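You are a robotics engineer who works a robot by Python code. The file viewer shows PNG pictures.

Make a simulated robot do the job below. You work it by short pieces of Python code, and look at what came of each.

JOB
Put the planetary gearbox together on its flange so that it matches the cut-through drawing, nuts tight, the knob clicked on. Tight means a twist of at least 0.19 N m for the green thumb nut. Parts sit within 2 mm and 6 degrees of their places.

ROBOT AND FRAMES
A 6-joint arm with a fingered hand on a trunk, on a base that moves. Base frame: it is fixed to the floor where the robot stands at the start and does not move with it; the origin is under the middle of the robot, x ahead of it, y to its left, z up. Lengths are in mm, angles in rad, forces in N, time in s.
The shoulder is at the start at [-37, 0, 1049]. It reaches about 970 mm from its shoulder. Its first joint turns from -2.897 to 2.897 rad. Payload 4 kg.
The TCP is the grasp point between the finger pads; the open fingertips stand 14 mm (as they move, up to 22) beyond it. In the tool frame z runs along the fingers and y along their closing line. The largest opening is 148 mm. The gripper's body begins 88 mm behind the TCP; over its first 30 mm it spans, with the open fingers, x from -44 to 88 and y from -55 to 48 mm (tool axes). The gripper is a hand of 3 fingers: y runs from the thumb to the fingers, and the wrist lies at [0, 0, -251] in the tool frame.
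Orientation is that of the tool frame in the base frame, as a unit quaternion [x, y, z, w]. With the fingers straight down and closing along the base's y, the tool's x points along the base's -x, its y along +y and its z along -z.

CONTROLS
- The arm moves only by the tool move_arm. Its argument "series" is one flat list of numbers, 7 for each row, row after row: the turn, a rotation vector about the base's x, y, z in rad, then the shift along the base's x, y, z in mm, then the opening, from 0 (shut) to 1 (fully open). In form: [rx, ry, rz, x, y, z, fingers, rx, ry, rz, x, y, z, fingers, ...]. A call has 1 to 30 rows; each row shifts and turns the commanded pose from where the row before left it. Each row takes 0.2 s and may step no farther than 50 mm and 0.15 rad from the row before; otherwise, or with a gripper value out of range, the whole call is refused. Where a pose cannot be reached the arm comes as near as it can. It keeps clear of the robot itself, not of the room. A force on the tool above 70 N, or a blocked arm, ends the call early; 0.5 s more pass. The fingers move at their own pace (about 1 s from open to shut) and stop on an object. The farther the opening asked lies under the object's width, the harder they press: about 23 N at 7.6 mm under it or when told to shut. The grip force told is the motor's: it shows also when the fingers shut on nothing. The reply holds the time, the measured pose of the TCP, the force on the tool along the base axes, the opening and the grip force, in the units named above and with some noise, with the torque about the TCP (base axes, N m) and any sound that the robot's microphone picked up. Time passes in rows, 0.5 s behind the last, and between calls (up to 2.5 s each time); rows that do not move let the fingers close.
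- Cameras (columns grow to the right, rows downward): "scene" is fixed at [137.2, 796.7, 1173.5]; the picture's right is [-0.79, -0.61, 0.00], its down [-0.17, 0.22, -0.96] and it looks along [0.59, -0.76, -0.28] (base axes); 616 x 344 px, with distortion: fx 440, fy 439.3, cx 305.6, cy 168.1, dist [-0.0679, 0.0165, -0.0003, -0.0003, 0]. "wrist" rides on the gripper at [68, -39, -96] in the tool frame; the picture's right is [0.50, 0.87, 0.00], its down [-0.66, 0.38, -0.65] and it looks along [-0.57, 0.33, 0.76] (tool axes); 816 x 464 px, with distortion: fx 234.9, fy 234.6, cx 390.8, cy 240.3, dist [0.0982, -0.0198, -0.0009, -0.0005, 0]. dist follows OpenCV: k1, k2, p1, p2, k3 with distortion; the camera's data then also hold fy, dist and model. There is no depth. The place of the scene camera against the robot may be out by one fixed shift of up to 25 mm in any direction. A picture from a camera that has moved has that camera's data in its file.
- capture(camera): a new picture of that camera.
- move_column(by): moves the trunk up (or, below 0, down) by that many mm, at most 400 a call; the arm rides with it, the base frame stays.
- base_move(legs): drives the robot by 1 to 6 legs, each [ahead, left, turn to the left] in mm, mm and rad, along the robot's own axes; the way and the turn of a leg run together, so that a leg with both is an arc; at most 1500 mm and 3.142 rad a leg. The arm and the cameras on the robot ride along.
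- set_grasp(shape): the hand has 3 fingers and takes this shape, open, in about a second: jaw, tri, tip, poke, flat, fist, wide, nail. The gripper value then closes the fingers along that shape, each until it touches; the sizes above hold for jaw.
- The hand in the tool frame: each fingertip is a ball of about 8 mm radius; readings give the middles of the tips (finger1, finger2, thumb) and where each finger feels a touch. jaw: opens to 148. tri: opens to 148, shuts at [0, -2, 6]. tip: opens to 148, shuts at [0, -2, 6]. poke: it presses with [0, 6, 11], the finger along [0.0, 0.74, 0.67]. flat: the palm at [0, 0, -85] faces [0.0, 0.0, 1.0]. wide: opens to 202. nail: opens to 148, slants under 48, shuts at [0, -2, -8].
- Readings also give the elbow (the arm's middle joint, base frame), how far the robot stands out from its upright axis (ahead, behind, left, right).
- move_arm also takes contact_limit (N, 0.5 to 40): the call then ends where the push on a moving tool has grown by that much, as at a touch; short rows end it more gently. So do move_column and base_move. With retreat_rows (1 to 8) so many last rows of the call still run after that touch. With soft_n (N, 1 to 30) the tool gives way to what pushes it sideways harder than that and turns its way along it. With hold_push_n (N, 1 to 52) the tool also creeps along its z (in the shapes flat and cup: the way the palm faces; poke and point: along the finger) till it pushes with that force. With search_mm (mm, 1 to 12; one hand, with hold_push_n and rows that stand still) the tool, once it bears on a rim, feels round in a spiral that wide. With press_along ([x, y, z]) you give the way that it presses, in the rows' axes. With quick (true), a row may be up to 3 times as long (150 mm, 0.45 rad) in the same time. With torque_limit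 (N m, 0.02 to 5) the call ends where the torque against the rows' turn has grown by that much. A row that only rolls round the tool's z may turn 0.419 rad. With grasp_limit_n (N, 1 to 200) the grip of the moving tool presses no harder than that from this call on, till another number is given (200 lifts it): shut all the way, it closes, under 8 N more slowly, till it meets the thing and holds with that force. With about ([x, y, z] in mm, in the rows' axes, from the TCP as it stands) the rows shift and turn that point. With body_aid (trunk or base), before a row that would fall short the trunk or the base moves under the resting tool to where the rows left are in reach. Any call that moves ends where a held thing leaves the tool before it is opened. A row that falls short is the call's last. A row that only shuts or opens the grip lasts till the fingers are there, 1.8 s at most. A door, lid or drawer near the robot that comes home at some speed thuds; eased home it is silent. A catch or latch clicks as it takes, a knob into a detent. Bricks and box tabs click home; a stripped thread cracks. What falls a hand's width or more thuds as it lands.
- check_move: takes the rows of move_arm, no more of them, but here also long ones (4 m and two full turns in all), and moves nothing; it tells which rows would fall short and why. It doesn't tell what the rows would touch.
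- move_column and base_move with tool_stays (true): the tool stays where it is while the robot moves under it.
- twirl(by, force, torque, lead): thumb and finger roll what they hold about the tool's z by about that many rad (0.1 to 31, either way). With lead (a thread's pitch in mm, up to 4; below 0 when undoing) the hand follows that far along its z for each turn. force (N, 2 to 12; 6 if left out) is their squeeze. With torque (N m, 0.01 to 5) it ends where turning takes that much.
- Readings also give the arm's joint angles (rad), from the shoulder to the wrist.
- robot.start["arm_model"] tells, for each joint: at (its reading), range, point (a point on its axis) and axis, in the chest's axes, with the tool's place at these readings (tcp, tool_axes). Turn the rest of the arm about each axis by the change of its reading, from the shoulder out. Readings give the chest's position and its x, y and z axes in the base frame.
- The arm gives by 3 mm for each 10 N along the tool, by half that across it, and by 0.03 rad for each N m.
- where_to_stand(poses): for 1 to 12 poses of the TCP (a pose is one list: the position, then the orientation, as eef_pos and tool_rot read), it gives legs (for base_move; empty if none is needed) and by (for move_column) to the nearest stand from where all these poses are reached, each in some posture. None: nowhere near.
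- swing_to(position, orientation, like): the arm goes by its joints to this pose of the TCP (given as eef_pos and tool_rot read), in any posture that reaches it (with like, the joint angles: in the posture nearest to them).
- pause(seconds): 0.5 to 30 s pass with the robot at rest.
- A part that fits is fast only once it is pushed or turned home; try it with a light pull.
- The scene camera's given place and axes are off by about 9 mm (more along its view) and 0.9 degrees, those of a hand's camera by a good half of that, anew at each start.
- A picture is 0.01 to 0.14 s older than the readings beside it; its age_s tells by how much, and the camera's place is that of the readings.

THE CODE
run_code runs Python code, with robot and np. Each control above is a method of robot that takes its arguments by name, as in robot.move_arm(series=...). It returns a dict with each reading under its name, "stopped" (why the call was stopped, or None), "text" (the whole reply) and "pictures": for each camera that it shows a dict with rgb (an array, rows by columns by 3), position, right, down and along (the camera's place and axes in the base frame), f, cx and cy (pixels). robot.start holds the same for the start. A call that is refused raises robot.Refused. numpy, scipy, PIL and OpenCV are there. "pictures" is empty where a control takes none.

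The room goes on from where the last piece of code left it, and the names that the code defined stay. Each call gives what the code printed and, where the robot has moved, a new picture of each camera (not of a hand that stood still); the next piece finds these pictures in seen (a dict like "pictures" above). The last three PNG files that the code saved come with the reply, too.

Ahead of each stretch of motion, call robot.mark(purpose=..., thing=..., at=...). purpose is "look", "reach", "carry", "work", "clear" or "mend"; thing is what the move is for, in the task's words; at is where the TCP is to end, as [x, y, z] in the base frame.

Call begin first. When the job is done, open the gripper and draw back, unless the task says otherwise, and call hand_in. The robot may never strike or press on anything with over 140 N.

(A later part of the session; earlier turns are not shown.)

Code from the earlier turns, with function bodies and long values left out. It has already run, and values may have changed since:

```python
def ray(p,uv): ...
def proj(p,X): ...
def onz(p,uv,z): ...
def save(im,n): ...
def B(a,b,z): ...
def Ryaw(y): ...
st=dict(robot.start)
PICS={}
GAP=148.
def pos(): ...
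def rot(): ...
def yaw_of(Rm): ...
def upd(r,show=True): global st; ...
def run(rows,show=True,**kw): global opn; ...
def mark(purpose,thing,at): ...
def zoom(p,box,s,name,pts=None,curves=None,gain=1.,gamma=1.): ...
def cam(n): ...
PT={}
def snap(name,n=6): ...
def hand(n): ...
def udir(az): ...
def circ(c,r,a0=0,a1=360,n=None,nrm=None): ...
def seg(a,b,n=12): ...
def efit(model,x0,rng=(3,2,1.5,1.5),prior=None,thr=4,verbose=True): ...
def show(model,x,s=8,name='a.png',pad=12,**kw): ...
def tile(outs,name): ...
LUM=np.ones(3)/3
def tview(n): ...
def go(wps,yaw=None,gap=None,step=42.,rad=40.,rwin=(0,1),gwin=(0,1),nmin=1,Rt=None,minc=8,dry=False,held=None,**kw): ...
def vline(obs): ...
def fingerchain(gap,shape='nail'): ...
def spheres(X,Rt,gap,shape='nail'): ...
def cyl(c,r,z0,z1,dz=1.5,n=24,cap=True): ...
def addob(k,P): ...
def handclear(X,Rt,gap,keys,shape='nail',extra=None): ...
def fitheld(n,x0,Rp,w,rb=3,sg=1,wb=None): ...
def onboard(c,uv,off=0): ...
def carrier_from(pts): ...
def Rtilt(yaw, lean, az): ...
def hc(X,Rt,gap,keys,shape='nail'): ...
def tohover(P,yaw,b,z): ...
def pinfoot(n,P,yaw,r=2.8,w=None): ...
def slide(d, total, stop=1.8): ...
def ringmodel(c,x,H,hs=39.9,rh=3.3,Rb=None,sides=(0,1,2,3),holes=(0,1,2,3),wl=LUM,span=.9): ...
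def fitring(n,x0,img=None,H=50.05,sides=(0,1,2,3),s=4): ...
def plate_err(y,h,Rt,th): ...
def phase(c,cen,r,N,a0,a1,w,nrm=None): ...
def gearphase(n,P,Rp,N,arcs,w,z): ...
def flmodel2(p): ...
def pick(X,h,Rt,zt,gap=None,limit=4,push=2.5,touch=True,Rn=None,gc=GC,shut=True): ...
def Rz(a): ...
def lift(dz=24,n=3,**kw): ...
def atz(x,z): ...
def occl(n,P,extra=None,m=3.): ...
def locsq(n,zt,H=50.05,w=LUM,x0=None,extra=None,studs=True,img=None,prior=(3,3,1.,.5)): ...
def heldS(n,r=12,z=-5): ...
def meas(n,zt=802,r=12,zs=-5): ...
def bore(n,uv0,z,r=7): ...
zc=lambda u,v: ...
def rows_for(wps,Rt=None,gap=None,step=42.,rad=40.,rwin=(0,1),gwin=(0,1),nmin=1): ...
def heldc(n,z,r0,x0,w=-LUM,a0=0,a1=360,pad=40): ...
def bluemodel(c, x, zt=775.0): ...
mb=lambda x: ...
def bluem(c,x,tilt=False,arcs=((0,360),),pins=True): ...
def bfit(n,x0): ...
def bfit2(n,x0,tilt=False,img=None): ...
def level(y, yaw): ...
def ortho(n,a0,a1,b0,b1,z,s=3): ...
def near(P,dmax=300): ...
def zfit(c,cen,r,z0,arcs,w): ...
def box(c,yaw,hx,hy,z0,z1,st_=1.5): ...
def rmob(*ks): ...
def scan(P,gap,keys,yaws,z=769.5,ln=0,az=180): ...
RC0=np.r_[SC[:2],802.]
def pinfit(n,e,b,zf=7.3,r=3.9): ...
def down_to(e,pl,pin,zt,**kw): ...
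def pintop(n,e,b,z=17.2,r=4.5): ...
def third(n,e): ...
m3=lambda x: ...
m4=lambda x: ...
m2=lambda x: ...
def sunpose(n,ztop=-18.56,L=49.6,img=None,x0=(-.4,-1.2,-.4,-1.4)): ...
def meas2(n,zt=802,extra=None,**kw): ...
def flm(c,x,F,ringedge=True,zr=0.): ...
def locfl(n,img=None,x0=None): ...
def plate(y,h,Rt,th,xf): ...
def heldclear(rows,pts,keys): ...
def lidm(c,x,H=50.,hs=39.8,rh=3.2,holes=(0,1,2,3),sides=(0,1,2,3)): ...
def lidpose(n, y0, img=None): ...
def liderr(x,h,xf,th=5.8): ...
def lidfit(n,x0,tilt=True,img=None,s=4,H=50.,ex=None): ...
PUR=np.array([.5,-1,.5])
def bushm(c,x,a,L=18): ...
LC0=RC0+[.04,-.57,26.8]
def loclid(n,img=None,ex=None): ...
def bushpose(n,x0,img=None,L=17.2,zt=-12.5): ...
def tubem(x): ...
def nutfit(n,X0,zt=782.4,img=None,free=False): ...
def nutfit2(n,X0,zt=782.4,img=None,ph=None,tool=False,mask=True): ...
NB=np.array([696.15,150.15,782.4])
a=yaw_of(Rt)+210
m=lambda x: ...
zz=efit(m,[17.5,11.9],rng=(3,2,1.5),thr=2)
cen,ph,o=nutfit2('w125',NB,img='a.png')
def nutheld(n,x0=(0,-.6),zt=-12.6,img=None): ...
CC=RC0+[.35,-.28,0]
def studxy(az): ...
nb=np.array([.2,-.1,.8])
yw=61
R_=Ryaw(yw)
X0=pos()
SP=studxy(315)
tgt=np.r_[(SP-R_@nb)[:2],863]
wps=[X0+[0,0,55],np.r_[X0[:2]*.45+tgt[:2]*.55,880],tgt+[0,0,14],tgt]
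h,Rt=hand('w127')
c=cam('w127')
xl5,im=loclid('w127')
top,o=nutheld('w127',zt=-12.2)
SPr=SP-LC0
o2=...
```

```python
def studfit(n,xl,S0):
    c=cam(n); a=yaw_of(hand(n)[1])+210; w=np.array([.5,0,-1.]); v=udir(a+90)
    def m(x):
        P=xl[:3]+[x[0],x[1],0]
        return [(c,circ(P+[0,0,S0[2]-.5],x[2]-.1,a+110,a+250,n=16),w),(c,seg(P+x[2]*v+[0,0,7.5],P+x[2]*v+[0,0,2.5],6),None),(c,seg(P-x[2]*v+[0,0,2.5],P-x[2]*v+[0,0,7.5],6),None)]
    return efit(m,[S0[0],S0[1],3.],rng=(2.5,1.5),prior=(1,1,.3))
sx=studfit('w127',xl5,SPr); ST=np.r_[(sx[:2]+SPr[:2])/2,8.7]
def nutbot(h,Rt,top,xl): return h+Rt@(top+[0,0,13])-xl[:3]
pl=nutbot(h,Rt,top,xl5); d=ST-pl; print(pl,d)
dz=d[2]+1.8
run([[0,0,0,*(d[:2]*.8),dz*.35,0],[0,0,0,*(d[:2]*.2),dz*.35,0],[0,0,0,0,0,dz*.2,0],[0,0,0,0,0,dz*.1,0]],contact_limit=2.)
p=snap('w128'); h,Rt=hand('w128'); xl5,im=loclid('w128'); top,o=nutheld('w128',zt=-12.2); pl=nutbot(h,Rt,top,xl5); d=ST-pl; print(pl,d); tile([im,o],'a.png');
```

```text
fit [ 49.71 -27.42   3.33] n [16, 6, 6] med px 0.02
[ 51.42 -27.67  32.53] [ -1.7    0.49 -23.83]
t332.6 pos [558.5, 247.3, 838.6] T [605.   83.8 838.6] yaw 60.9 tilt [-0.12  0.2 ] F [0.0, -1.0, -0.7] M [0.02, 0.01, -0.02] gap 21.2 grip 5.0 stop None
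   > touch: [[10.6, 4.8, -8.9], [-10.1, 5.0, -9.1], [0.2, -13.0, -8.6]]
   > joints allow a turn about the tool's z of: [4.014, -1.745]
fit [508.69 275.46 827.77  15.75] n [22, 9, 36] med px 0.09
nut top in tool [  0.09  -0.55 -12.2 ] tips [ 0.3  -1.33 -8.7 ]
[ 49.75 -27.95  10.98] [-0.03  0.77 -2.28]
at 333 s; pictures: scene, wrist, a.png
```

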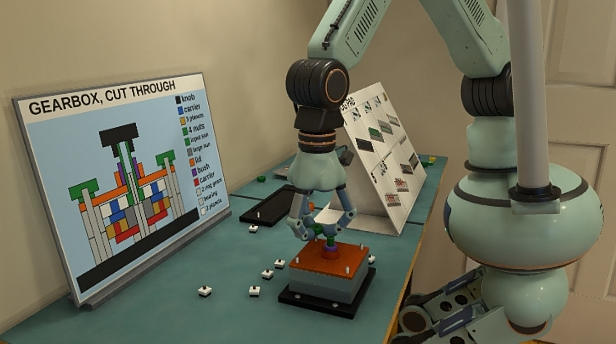

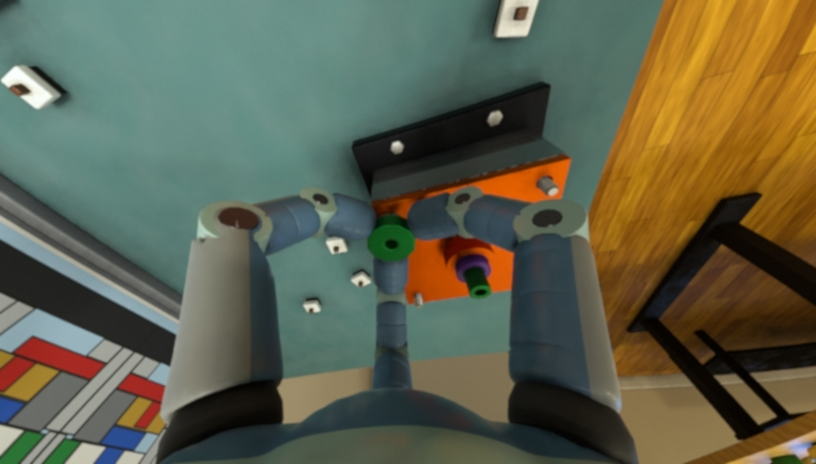

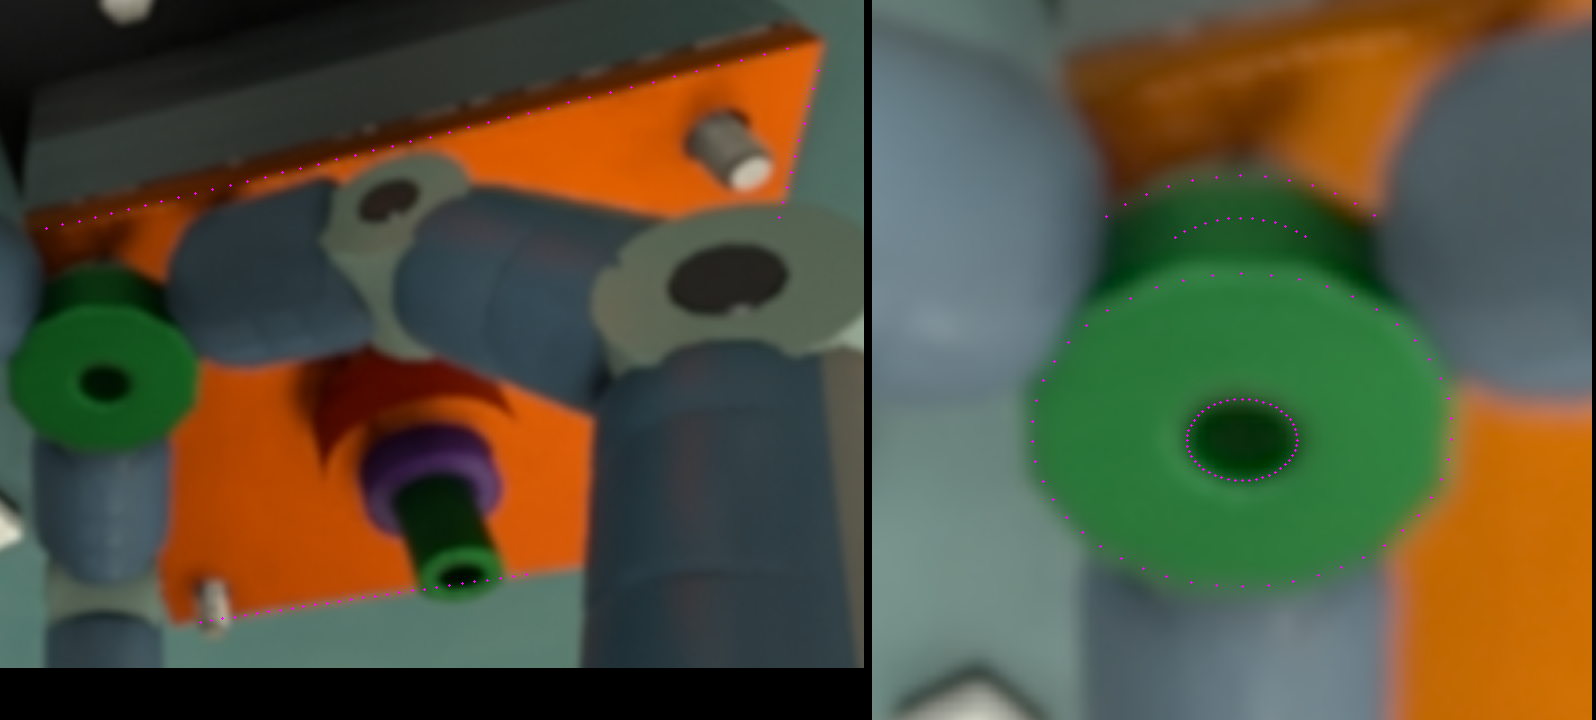

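```python
run([[0,0,0,0,.7,-1.,0]]+[[0,0,0,0,0,-.9,0]]*5,contact_limit=2.)
p=snap('w129'); h,Rt=hand('w129'); xl5,im=loclid('w129'); top,o=nutheld('w129',zt=-12.2); pl=nutbot(h,Rt,top,xl5); d=ST-pl; print(pl,d); tile([im,o],'a.png');
```

```text
t334.0 pos [559.2, 249.0, 834.1] T [606.2  85.2 834.1] yaw 60.9 tilt [-0.12  0.2 ] F [-0.1, 0.5, -0.7] M [0.01, 0.01, 0.0] gap 21.0 grip 5.2 stop None
   > touch: [[11.6, 4.9, -9.8], [-10.4, 5.3, -9.3], [0.3, -13.2, -8.0]]
   > joints allow a turn about the tool's z of: [4.014, -1.745]
fit [510.38 275.26 827.89  15.83] n [20, 8, 21] med px 0.09
nut top in tool [  0.04  -0.58 -12.2 ] tips [ 0.3  -1.33 -8.7 ]
[ 49.38 -27.18   4.99] [0.34 0.01 3.71]
at 334 s; pictures: scene, wrist, a.png
```

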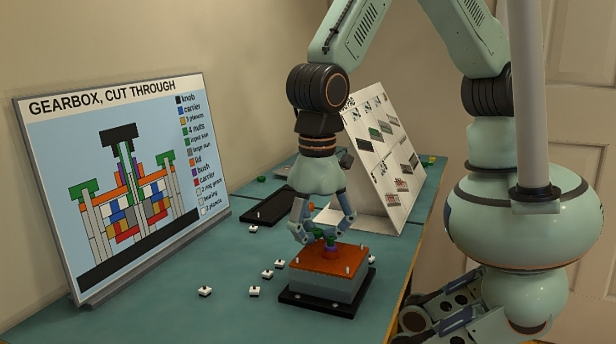

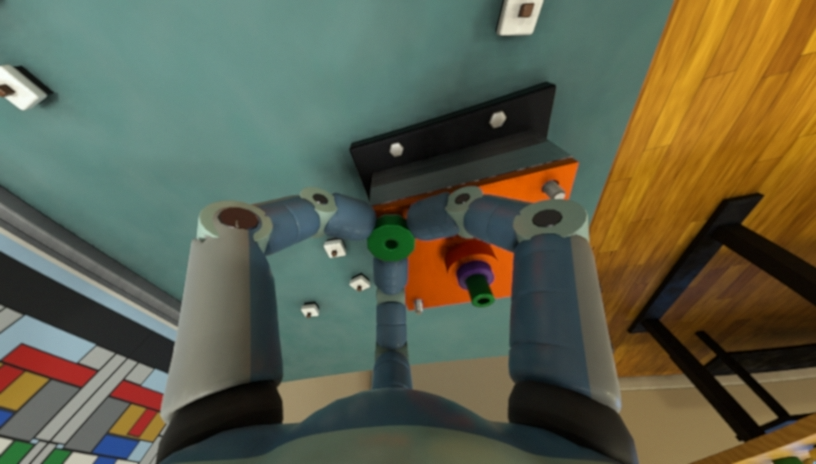

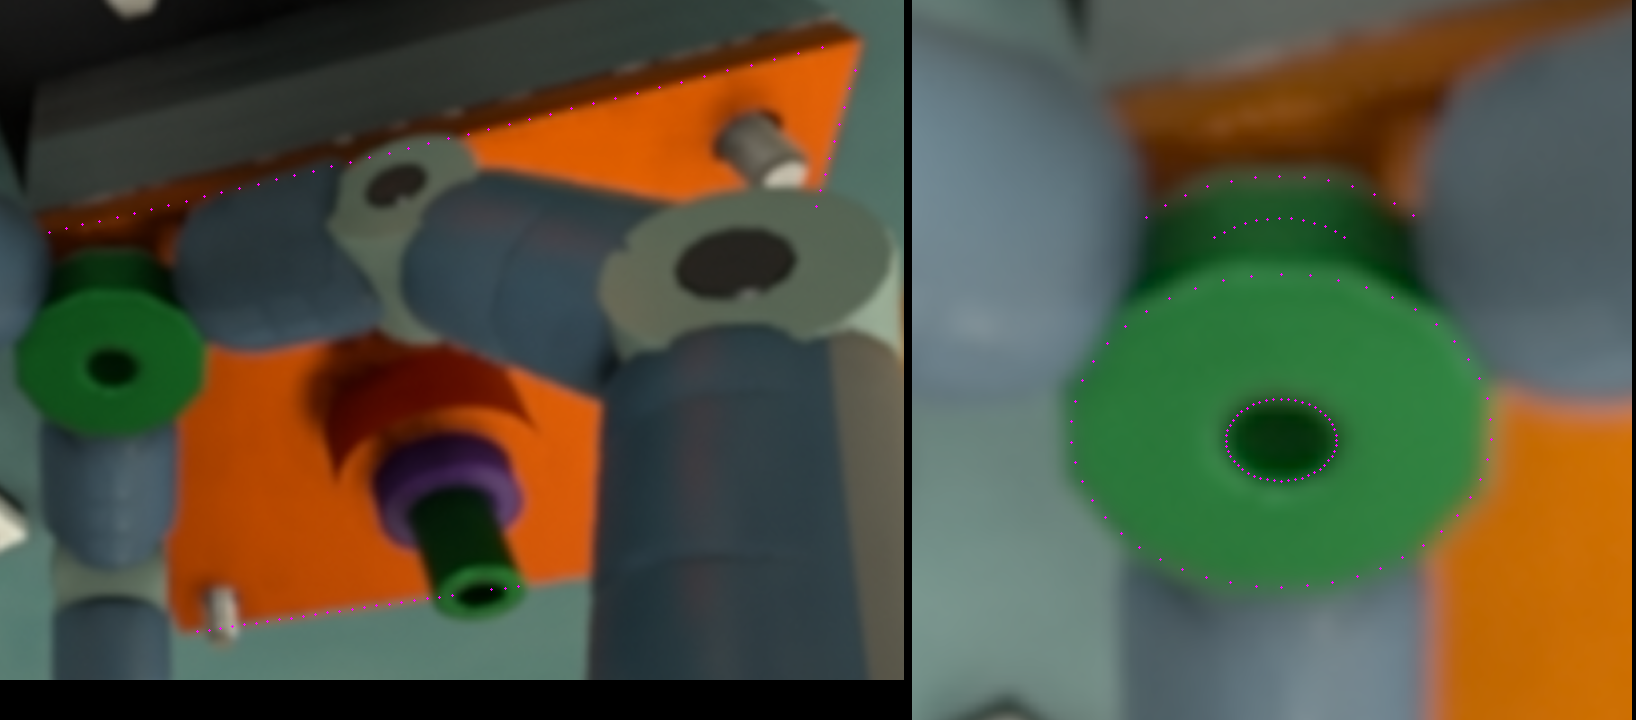

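```python
run([[0,0,0,.2,0,-.8,0]]+[[0,0,0,0,0,-.8,0]]*4,contact_limit=2.)
p=snap('w130'); h,Rt=hand('w130'); xl5,im=loclid('w130'); top,o=nutheld('w130',zt=-12.2); pl=nutbot(h,Rt,top,xl5); d=ST-pl; print(pl,d)
```

```text
t335.2 pos [558.9, 246.2, 833.0] T [605.1  82.6 833. ] yaw 60.9 tilt [-0.12  0.2 ] F [1.2, 0.2, 0.0] M [0.0, 0.01, 0.0] gap 21.1 grip 4.9 stop stopped in row 4: the force on the tool changed by as much as was asked; the commanded pose now lies on the row's line, as far along as the tool got
   > touch: [[11.4, 5.2, -8.6], [-10.5, 4.9, -8.1], [0.7, -12.3, -7.6]]
   > joints allow a turn about the tool's z of: [4.014, -1.745]
   > stopped in row 4: the force on the tool changed by as much as was asked; the commanded pose now lies on the row's line, as far along as the tool got
fit [509.83 274.39 827.99  15.88] n [20, 8, 17] med px 0.03
nut top in tool [  0.01  -0.53 -12.2 ] tips [ 0.3 -1.  -8.3]
[ 49.64 -27.08   3.84] [ 0.08 -0.1   4.86]
at 335 s; pictures: scene, wrist
```

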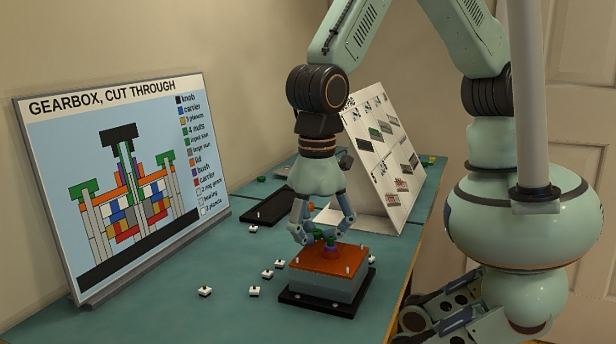

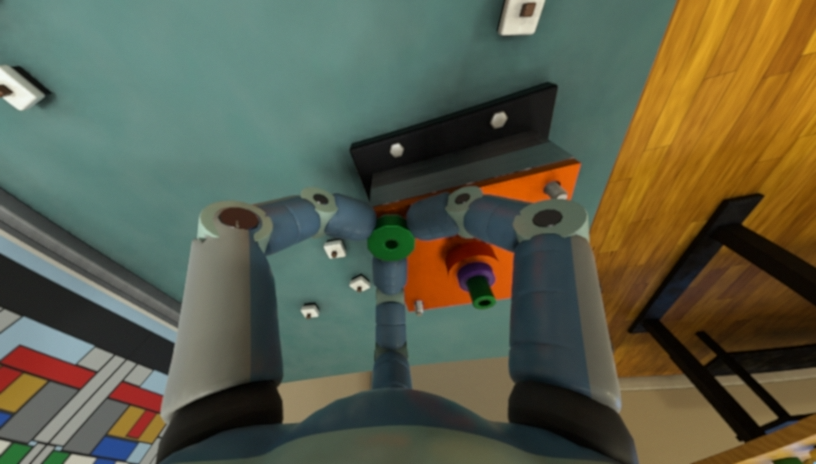

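```python
mark('work','green thumb nut',pos()+[0,0,-3.5])
q0=st['joint angles']
r=robot.twirl(by=0.6,force=6,torque=0.25,lead=1.0); upd(r); print(r['text']); print(q0)
p=snap('w131'); tile([zoom(PICS[n],(300,160,500,320),4.5,None,gamma=.7) for n in ('w130','w131')],'a.png');
```

```text
t341.2 pos [559.3, 246.3, 833.0] T [605.5  82.6 833. ] yaw 26.7 tilt [0.09 0.14] F [-0.1, 0.5, -0.4] M [-0.03, 0.01, -0.02] gap 29.5 grip 0.1 stop None
   > mean force: [0.2, 0.18, 0.05]
   > fingers rolled: 0.593
   > strokes: 1
time: 341.2
eef_pos: [559.3, 246.3, 833.0]
tool_rot: [-0.231, 0.973, 0.001, 0.001]
contact_force: [-0.1, 0.5, -0.4]
mean force: [0.2, 0.18, 0.05]
wrist_torque: [-0.03, 0.01, -0.02]
finger_gap: 29.5
grasp_force: 0.1
shape: nail
fingertips: [[19.2, 11.5, -8.1], [-20.0, 10.9, -7.8], [0.0, -23.3, -7.8]]
joint angles: [-1.028, 0.538, 0.0, 1.833, -0.246, 0.689, -0.545]
elbow: [529.5, 0.4, 1324.7]
trunk travel left (down, up): [-200.0, 117.0]
robot x, y, heading: [456.6, -222.1, 0.282]
stands out: [291.0, 309.0, 479.0, 260.0]
chest position: [394.0, -240.0, 1054.8]
chest axes: [[0.945, 0.2737, -0.1789], [-0.2782, 0.9605, 0.0], [0.1718, 0.0498, 0.9839]]
fingers rolled: 0.593
strokes: 1
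[-1.028, 0.536, 0.0, 1.834, -0.239, 0.688, -1.148]
at 341 s; pictures: scene, wrist, a.png
```

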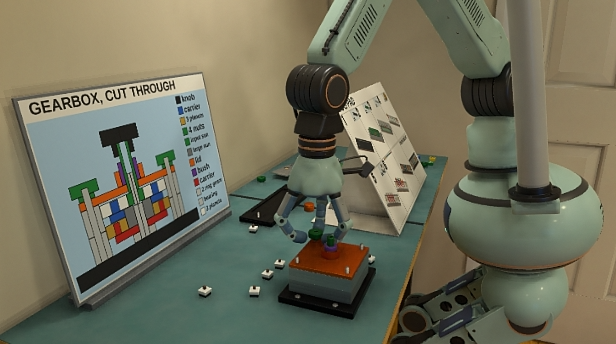

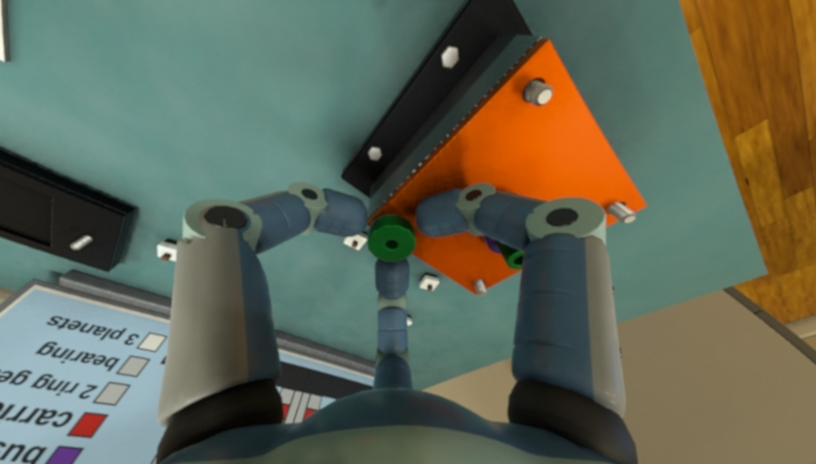

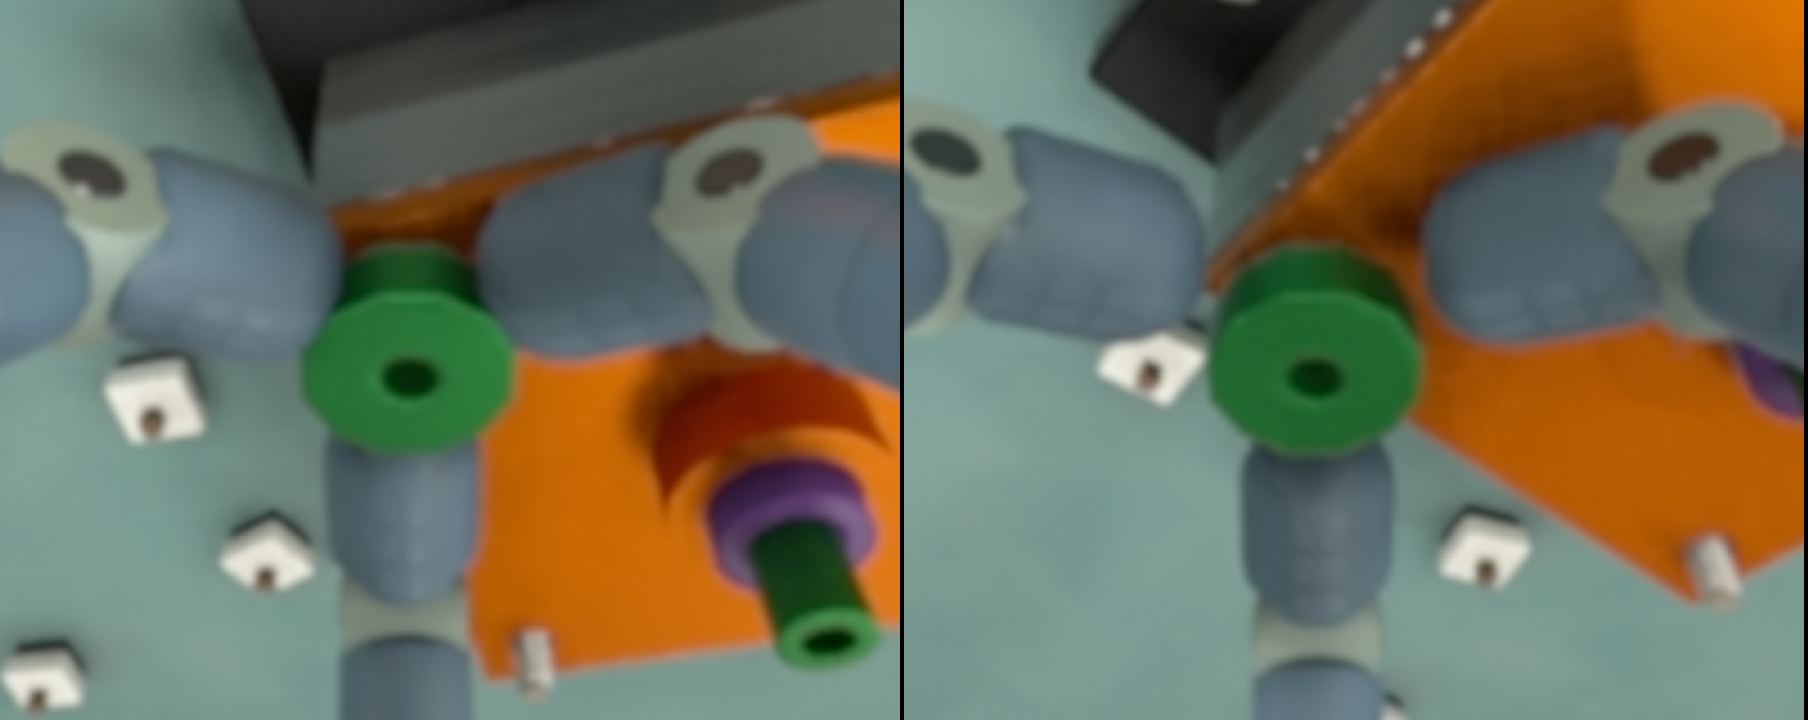

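```python
mark('reach','green thumb nut',pos()+[0,0,15])
go([pos()+[0,0,27]],yaw=61,nmin=5,minc=-1)
r=robot.set_grasp(shape='tip'); upd(r); opn=1.
print(st['fingertips'])
run([[0,0,0,0,0,0,29/GAP]]*2)
print(st['fingertips'])
p=snap('w132'); t=tview('w132'); S=spheres(np.zeros(3),np.eye(3),st['finger_gap'],'tip'); ch=fingerchain(st['finger_gap'],'tip'); print(ch)
cv=[]
for az in (30,270):
    u=udir(az); v=udir(az+90)
    for k,r_ in ((1,9),(2,10)):
        for sg in (-1,1):
            th=np.linspace(0,6.28,30); cv.append(proj(t,u*ch[k][0]+[0,0,ch[k][1]]+sg*9*v+r_*(np.cos(th)[:,None]*u+np.sin(th)[:,None]*np.array([0,0,1.]))))
zoom(t,(150,130,650,330),3.5,'a.png',gamma=.7,curves=cv);
```

```text
ik err 0.0 q [-1.04  0.49  0.    1.82 -0.23  0.75 -1.16] {'studs': (11.6, 'finger', 0), 'shaft': (11.2, 'finger', 0), 'ring': (5.2, 'finger', 0)}
t342.8 pos [558.9, 248.8, 850.6] T [605.8  85.1 850.6] yaw 49.8 tilt [-0.05  0.1 ] F [-0.1, -0.7, -0.3] M [0.02, 0.0, 0.0] gap 7.9 grip 0.0 stop stopped in row 6: the held thing left the tool; the commanded pose is now the measured one
   > joints allow a turn about the tool's z of: [3.84, -1.92]
   > stopped in row 6: the held thing left the tool; the commanded pose is now the measured one
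t343.7 pos [559.9, 249.3, 850.9] T [606.9  85.3 850.9] yaw 49.8 tilt [0.01 0.26] F [2.5, 0.4, -0.9] M [0.0, -0.05, -0.03] gap 138.3 grip 0.0 stop None
   > touch: [[65.1, 42.9, 13.1], -, -]
[[62.1, 35.5, 9.3], [-66.1, 37.3, 7.7], [0.1, -78.6, 6.2]]
t346.8 pos [558.5, 247.3, 850.1] T [605.   83.8 850.1] yaw 49.8 tilt [-0.05  0.1 ] F [-0.3, 0.3, 0.4] M [-0.03, -0.05, 0.0] gap 28.4 grip 0.0 stop None
   > mean force: [0.22, 0.06, -0.18]
   > joints allow a turn about the tool's z of: [3.84, -1.92]
[[20.1, 12.5, 6.2], [-21.4, 11.7, 7.0], [0.2, -23.2, 5.6]]
[array([23.7,  5. ]), array([ 36.92, -14.  ]), array([ 52.61, -43.  ]), array([ 33, -88])]
at 347 s; pictures: scene, wrist, a.png
```

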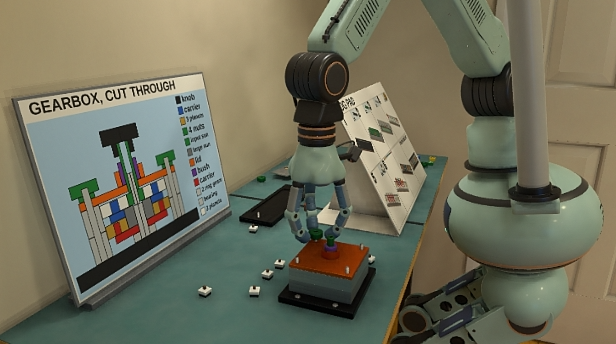

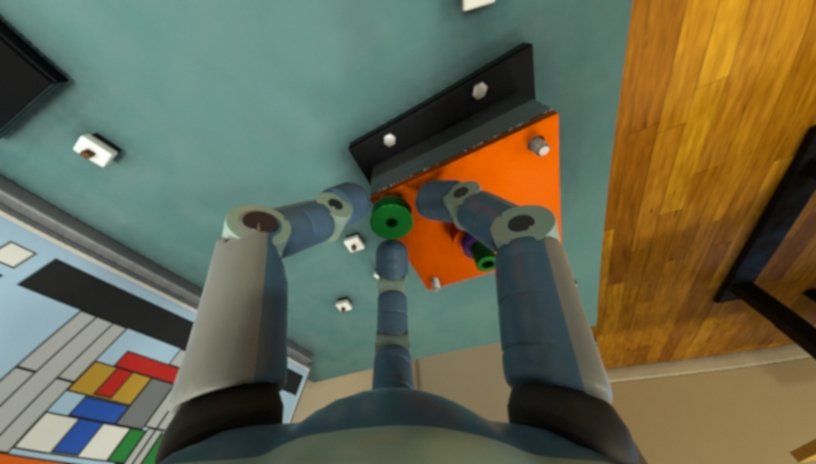

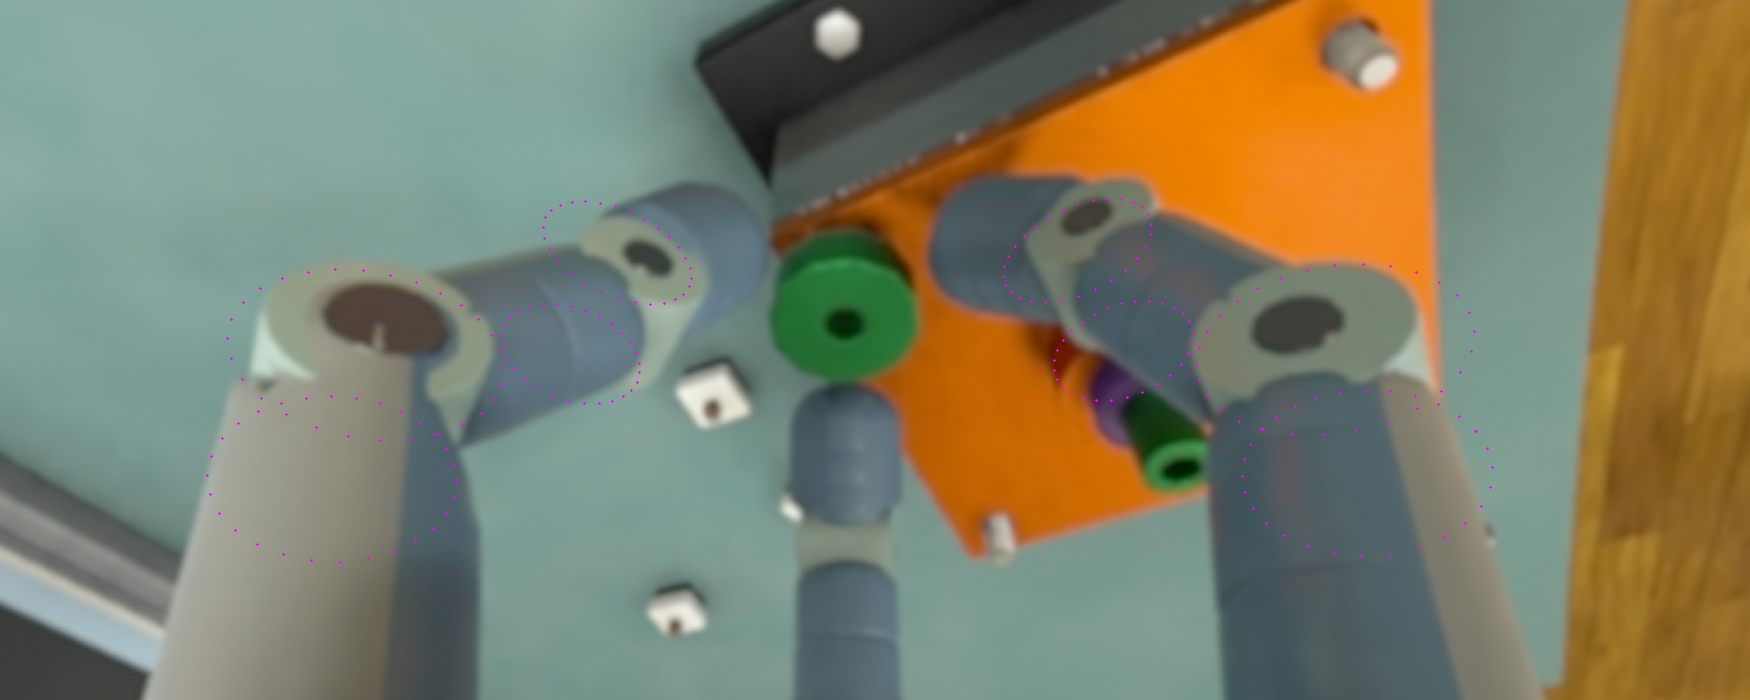

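```python
import inspect
print(pos(), yaw_of(rot()), opn, GAP)
print({k:v for k,v in st.items() if k not in('pictures','text')})
print(LC0, ST, [studxy(a) for a in (45,135,225,315)])
```

```text
[558.5 247.3 850.1] 49.79840104953786 0.19594594594594594 148.0
{'stopped': None, 'time': 346.8, 'eef_pos': [558.5, 247.3, 850.1], 'tool_rot': [-0.421, 0.907, 0.001, 0.0], 'contact_force': [-0.3, 0.3, 0.4], 'mean force': [0.22, 0.06, -0.18], 'wrist_torque': [-0.03, -0.05, 0.0], 'finger_gap': 28.4, 'grasp_force': 0.0, 'shape': 'tip', 'fingertips': [[20.1, 12.5, 6.2], [-21.4, 11.7, 7.0], [0.2, -23.2, 5.6]], 'joint angles': [-1.031, 0.504, 0.0, 1.824, -0.229, 0.731, -0.962], 'elbow': [526.5, -8.9, 1334.8], "joints allow a turn about the tool's z of": [3.84, -1.92], 'trunk travel left (down, up)': [-200.0, 117.0], 'robot x, y, heading': [456.6, -222.1, 0.282], 'stands out': [281.0, 309.0, 484.0, 260.0], 'chest position': [394.0, -240.1, 1054.8], 'chest axes': [[0.945, 0.2737, -0.1789], [-0.2782, 0.9605, 0.0], [0.1718, 0.0498, 0.9839]]}
[509.69 273.63 828.8 ] [ 49.72 -27.18   8.7 ] [array([537.23, 323.34, 802.  ]), array([460.58, 301.15, 802.  ]), array([482.77, 224.5 , 802.  ]), array([559.42, 246.69, 802.  ])]
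at 347 s; pictures: none, as the robot has not moved
```

```python
snap('w133')
im=PT['w133'] if 'w133' in PT else None
print(type(PT), list(PT.keys())[-5:] if hasattr(PT,'keys') else None)
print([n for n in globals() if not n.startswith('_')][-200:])
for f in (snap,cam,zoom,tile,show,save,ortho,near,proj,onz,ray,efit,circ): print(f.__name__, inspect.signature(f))
```

```text
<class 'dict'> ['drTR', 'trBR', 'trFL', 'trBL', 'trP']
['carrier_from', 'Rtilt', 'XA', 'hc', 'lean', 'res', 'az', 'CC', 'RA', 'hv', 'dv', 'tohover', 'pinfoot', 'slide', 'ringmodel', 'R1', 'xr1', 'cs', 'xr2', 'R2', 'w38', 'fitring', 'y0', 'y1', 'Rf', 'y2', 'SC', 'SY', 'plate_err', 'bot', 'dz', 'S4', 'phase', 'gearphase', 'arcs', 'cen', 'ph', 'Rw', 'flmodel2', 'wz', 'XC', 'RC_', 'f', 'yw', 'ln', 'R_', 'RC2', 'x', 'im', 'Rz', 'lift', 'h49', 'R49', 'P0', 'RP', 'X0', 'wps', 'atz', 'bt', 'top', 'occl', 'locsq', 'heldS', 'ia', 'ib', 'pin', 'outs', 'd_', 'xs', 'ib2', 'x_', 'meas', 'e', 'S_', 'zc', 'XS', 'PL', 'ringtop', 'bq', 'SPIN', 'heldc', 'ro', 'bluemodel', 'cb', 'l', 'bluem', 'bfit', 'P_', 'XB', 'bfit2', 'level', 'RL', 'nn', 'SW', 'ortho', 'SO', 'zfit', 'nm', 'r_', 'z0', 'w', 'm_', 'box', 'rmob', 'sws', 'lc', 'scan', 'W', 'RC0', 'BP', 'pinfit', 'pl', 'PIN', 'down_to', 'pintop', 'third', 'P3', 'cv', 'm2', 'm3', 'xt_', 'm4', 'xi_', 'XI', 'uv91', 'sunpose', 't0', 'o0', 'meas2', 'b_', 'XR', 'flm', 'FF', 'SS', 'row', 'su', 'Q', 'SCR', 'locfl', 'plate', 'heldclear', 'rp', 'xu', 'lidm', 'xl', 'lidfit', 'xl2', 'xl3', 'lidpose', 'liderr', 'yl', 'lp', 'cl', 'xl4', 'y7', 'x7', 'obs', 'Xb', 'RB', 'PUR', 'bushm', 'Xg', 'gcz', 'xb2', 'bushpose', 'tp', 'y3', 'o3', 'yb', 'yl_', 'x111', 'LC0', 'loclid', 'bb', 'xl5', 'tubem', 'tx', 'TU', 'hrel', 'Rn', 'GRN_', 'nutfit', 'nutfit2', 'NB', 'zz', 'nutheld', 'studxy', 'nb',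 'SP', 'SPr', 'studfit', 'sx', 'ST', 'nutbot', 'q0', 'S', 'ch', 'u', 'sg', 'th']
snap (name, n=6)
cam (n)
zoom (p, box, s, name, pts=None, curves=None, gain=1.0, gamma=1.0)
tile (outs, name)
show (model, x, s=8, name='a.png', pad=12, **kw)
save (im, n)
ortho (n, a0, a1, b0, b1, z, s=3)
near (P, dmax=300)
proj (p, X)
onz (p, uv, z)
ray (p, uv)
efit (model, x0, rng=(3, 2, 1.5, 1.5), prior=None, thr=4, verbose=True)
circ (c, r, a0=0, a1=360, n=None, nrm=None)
at 347 s; pictures: none, as the robot has not moved
```

```python
p=cam('w133')
S=LC0+ST
print(S, proj(p,S), p['position'])
uv=proj(p,S).ravel()
curves=[]
for dz in (3.8+13,):
    curves.append(circ(np.array([S[0],S[1],LC0[2]+dz]),12.3))
box_=(int(uv[0]-70),int(uv[1]-60),int(uv[0]+70),int(uv[1]+50))
try:
    o=zoom(p,box_,7,'a.png',curves=curves)
except Exception as ex: print(ex)
from PIL import Image
Image.fromarray(p['rgb'].astype(np.uint8)).resize((1632,928)).save('b.png')
```

```text
[559.41 246.45 837.5 ] [[389.84 213.86]] [545.72 168.88 951.22]
too many values to unpack (expected 2)
at 347 s; pictures: b.png
```

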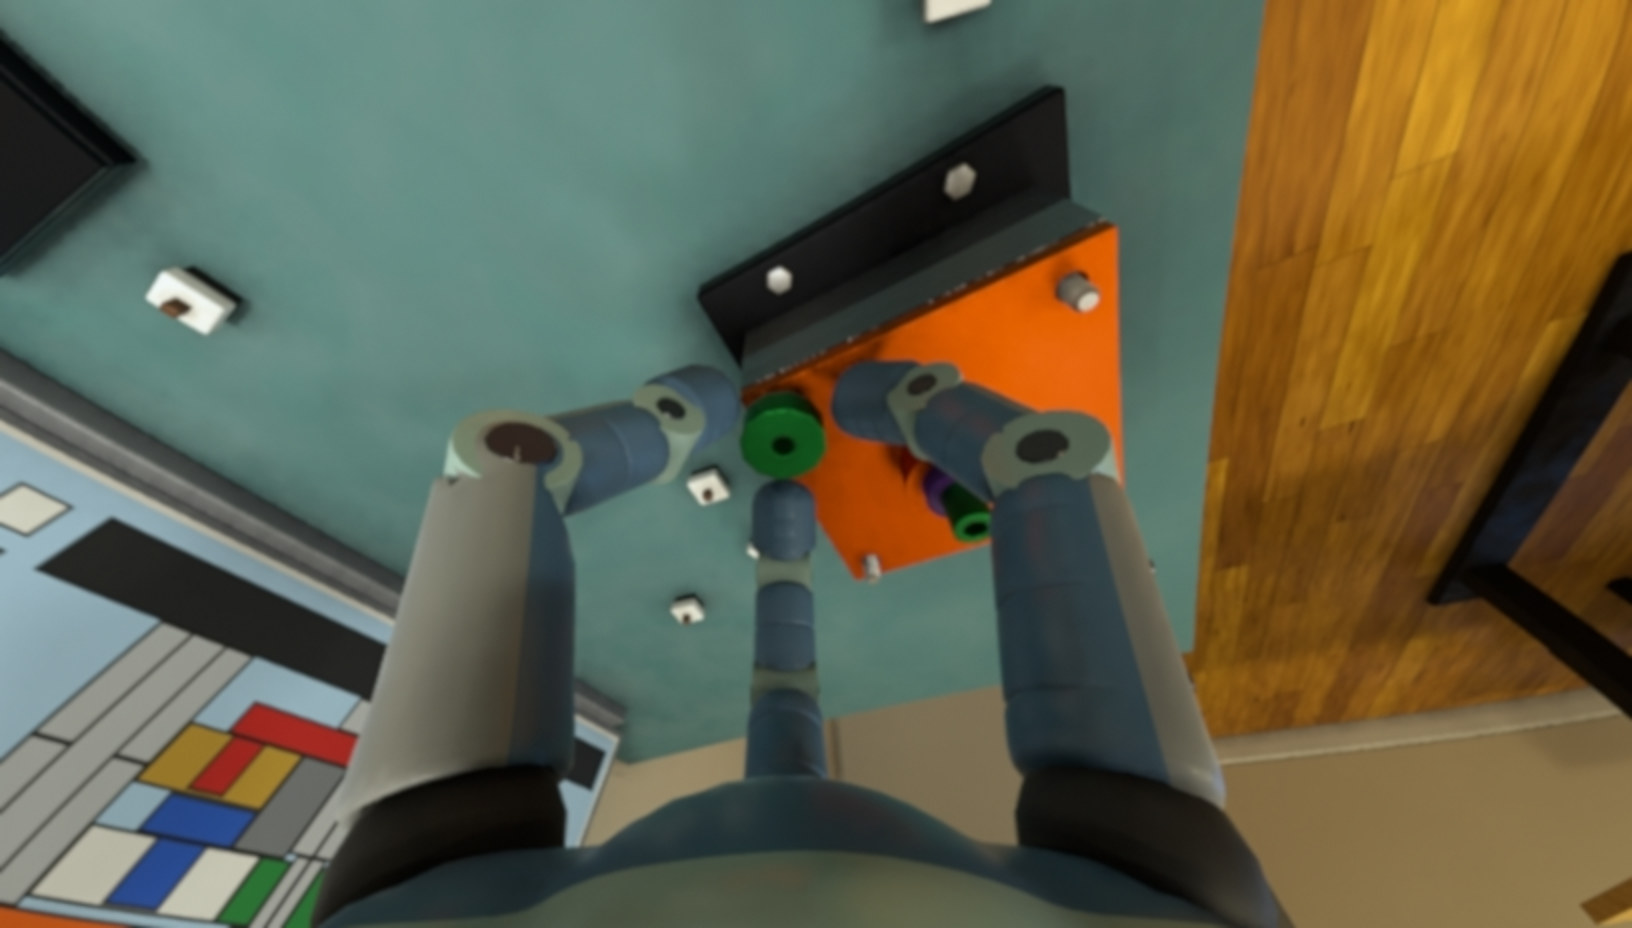

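```python
for zt in (843,845,847):
    try:
        r=nutfit2('w133',S[:2],zt=zt)
        print(zt,r[:2])
    except Exception as ex: print(ex)
xl=loclid('w133')
print(xl[0])
```

```text
nut [605.9  85.  843. ] bore r 3.11 flat normal at 27.5 amp 0.11
843 (array([559.03, 248.71, 843.  ]), np.float64(27.497553480802345))
nut [605.3  83.6 845. ] bore r 3.06 flat normal at 27.5 amp 0.11
845 (array([558.79, 247.24, 845.  ]), np.float64(27.468312951760318))
nut [604.6  82.3 847. ] bore r 3.00 flat normal at 27.5 amp 0.10
847 (array([558.54, 245.76, 847.  ]), np.float64(27.500031194786494))
fit [509.05 274.71 827.66  16.01] n [13, 18, 26, 36] med px 0.10
[509.05 274.71 827.66  16.01]
at 347 s; pictures: none, as the robot has not moved
```

```python
mark('work','green thumb nut 1: run it down its stud',[558.5,247.3,846.5])
r=run([[0,0,0,0,0,-1.6,29/GAP],[0,0,0,0,0,-1.6,29/GAP],[0,0,0,0,0,0,0]],grasp_limit_n=5)
print(st['text'] if 'text' in st else '')
```

```text
t348.3 pos [559.1, 248.7, 846.8] T [606.   85.  846.8] yaw 49.8 tilt [-0.05  0.1 ] F [0.5, 0.0, -0.1] M [0.0, -0.02, 0.0] gap 22.3 grip 4.9 stop None
   > touch: [[9.8, 6.6, 5.0], [-11.0, 4.8, 4.8], [1.3, -11.2, 6.3]]
   > joints allow a turn about the tool's z of: [3.84, -1.92]
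time: 348.3
eef_pos: [559.1, 248.7, 846.8]
tool_rot: [-0.421, 0.907, 0.001, 0.0]
contact_force: [0.5, 0.0, -0.1]
wrist_torque: [0.0, -0.02, 0.0]
finger_gap: 22.3
grasp_force: 4.9
shape: tip
fingertips: [[14.7, 9.8, 4.9], [-16.1, 8.4, 5.8], [0.2, -17.9, 5.8]]
touch: [[9.8, 6.6, 5.0], [-11.0, 4.8, 4.8], [1.3, -11.2, 6.3]]
joint angles: [-1.031, 0.511, 0.0, 1.824, -0.23, 0.724, -0.962]
elbow: [528.7, -7.3, 1331.9]
joints allow a turn about the tool's z of: [3.84, -1.92]
trunk travel left (down, up): [-200.0, 117.0]
robot x, y, heading: [456.6, -222.1, 0.282]
stands out: [281.0, 309.0, 481.0, 260.0]
chest position: [394.1, -240.0, 1054.8]
chest axes: [[0.945, 0.2737, -0.179], [-0.2782, 0.9605, 0.0], [0.1719, 0.0498, 0.9839]]
at 348 s; pictures: scene, wrist
```

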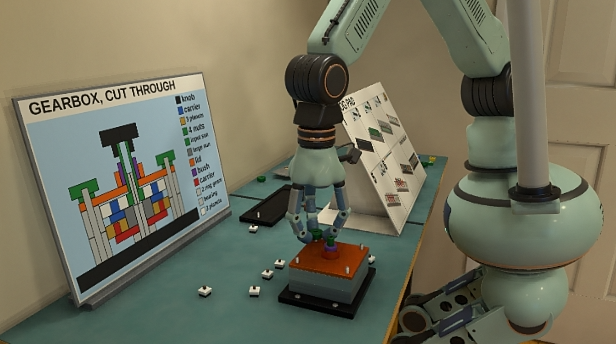

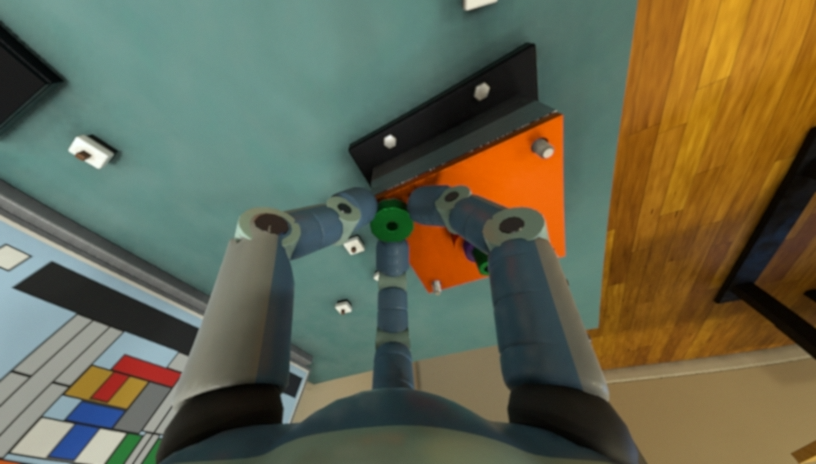

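```python
def avail(): return st["joints allow a turn about the tool's z of"]
def roll(ang,o,stepr=0.4,dz=0.0,dxy=(0,0),**kw):
    n=int(np.ceil(abs(ang)/stepr-1e-9))
    rows=[[0,0,-ang/n,dxy[0]/n,dxy[1]/n,dz/n,o]]*n
    return run(rows,**kw)
try:
    r=roll(3.6,0,0.24,dz=-0.55,torque_limit=0.12)
except robot.Refused as ex:
    print('refused',ex)
    r=roll(3.6,0,0.24,torque_limit=0.12)
print(r['text'])
```

```text
t351.8 pos [558.7, 247.8, 846.1] T [605.4  84.2 846.1] yaw -156.5 tilt [-0.2  -0.16] F [0.4, -0.8, 0.5] M [-0.01, 0.02, 0.03] gap 22.5 grip 4.6 stop None
   > touch: [[11.6, 6.5, 4.8], [-10.7, 6.4, 5.0], [1.0, -11.6, 6.1]]
   > joints allow a turn about the tool's z of: [0.349, -5.585]
time: 351.8
eef_pos: [558.7, 247.8, 846.1]
tool_rot: [0.979, 0.204, -0.002, 0.001]
contact_force: [0.4, -0.8, 0.5]
wrist_torque: [-0.01, 0.02, 0.03]
finger_gap: 22.5
grasp_force: 4.6
shape: tip
fingertips: [[14.7, 9.8, 4.9], [-14.7, 8.4, 5.2], [0.2, -17.9, 5.8]]
touch: [[11.6, 6.5, 4.8], [-10.7, 6.4, 5.0], [1.0, -11.6, 6.1]]
joint angles: [-1.031, 0.513, 0.0, 1.822, -0.23, 0.73, 2.639]
elbow: [528.8, -5.1, 1331.9]
joints allow a turn about the tool's z of: [0.349, -5.585]
trunk travel left (down, up): [-200.0, 117.0]
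robot x, y, heading: [456.6, -222.1, 0.282]
stands out: [317.0, 309.0, 492.0, 260.0]
chest position: [394.0, -240.0, 1054.8]
chest axes: [[0.945, 0.2737, -0.1789], [-0.2782, 0.9605, 0.0], [0.1718, 0.0498, 0.9839]]
at 352 s; pictures: scene, wrist
```

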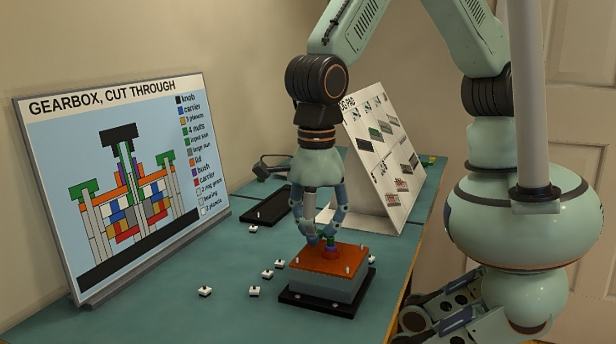

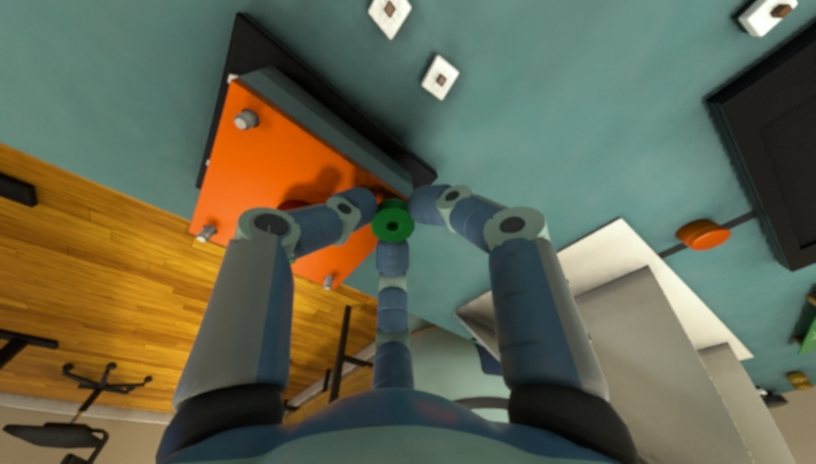

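```python
snap('w134')
xl=loclid('w134')[0]
for zt in (843,845):
    print(nutfit2('w134',S[:2],zt=zt)[:2])
print('stud from lid',xl[:3]+ST)
G=28/GAP
r=run([[0,0,0,0,0,0,G]]+[[0,0,0.3,0,0,0,G]]*18,torque_limit=0.1)
print(r['text'])
```

```text
fit [508.65 274.22 827.33  16.  ] n [25, 40, 8, 21] med px 0.10
nut [604.6  83.3 843. ] bore r 3.15 flat normal at 2.8 amp 0.10
(array([558.2 , 246.68, 843.  ]), np.float64(2.817210415631374))
nut [605.8  84.2 845. ] bore r 3.09 flat normal at 2.8 amp 0.10
(array([559.11, 247.95, 845.  ]), np.float64(2.795196104950344))
stud from lid [558.37 247.05 836.03]
t356.4 pos [558.8, 247.7, 846.3] T [605.4  84.1 846.3] yaw 153.3 tilt [-0.08 -0.33] F [-0.2, -0.6, -0.9] M [-0.03, 0.01, 0.02] gap 27.5 grip 0.1 stop None
   > joints allow a turn about the tool's z of: [5.76, -0.175]
time: 356.4
eef_pos: [558.8, 247.7, 846.3]
tool_rot: [0.973, -0.231, 0.0, 0.003]
contact_force: [-0.2, -0.6, -0.9]
wrist_torque: [-0.03, 0.01, 0.02]
finger_gap: 27.5
grasp_force: 0.1
shape: tip
fingertips: [[18.2, 9.7, 6.5], [-18.7, 10.9, 6.0], [-0.3, -22.6, 5.5]]
joint angles: [-1.031, 0.515, 0.0, 1.819, -0.232, 0.735, -2.763]
elbow: [530.2, -6.1, 1332.9]
joints allow a turn about the tool's z of: [5.76, -0.175]
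trunk travel left (down, up): [-200.0, 117.0]
robot x, y, heading: [456.6, -222.1, 0.282]
stands out: [335.0, 309.0, 481.0, 260.0]
chest position: [394.0, -240.0, 1054.8]
chest axes: [[0.945, 0.2737, -0.1789], [-0.2782, 0.9605, 0.0], [0.1718, 0.0498, 0.9839]]
at 356 s; pictures: scene, wrist
```

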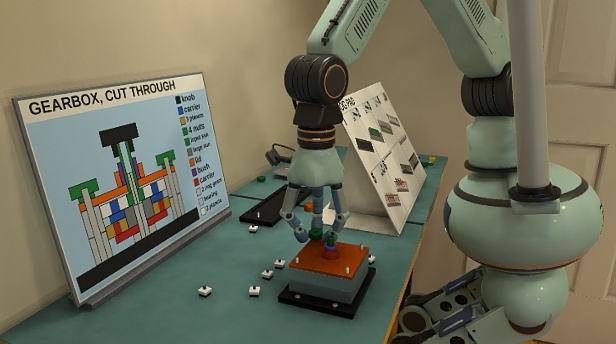

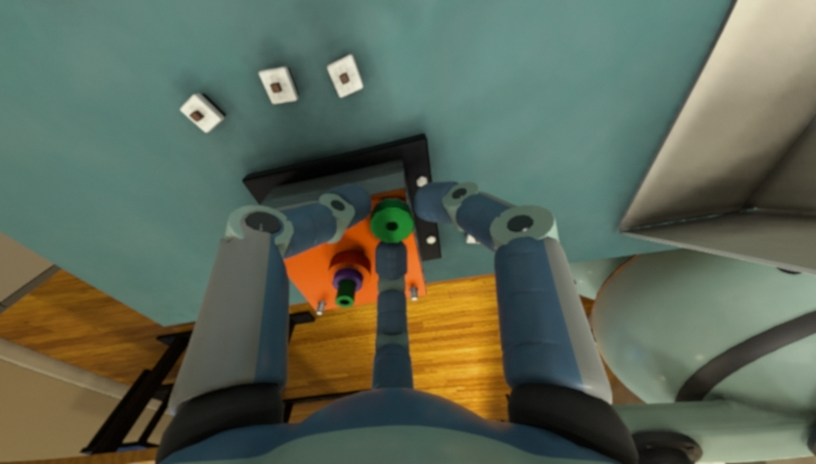

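```python
def nuth(n,az,img=None,quiet=True):
    "nut top above lid top, from the nut's top fitted on the stud axis"
    xl=loclid(n)[0]
    Sx=xl[:3]+Rz(np.radians(az-315))@ST if az!=315 else xl[:3]+ST
    z1,z2=xl[2]+13,xl[2]+17
    a=nutfit2(n,Sx[:2],zt=z1); b=nutfit2(n,Sx[:2],zt=z2)
    d=b[0][:2]-a[0][:2]; t=np.dot(Sx[:2]-a[0][:2],d)/np.dot(d,d)
    off=a[0][:2]+t*d-Sx[:2]
    return 13+4*t, a[1], off
print(Rz(0.5))
snap('w135'); print(nuth('w135',315))
print(nuth('w134',315)); print(nuth('w133',315))
```

```text
[[ 1.   -0.01  0.  ]
 [ 0.01  1.    0.  ]
 [ 0.    0.    1.  ]]
fit [508.4  274.3  827.19  15.76] n [1, 10, 14, 24] med px 0.10
nut [602.6  84.2 840.2] bore r 3.30 flat normal at 2.8 amp 0.11
nut [605.6  83.6 844.2] bore r 3.17 flat normal at 2.6 amp 0.11
(np.float64(15.741266595771158), np.float64(2.771515816530938), array([-0.01,  0.1 ]))
fit [508.65 274.22 827.33  16.  ] n [25, 40, 8, 21] med px 0.10
nut [602.9  82.  840.3] bore r 3.23 flat normal at 2.8 amp 0.10
nut [605.4  83.9 844.3] bore r 3.11 flat normal at 2.9 amp 0.10
(np.float64(16.182215578852002), np.float64(2.835501760674873), array([ 0.06, -0.04]))
fit [509.05 274.71 827.66  16.01] n [13, 18, 26, 36] med px 0.10
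nut [606.7  86.6 840.7] bore r 3.18 flat normal at 27.5 amp 0.11
nut [605.4  83.9 844.7] bore r 3.07 flat normal at 27.4 amp 0.11
(np.float64(16.950863375845586), np.float64(27.4522783529219), array([ 0.06, -0.01]))
at 356 s; pictures: none, as the robot has not moved
```

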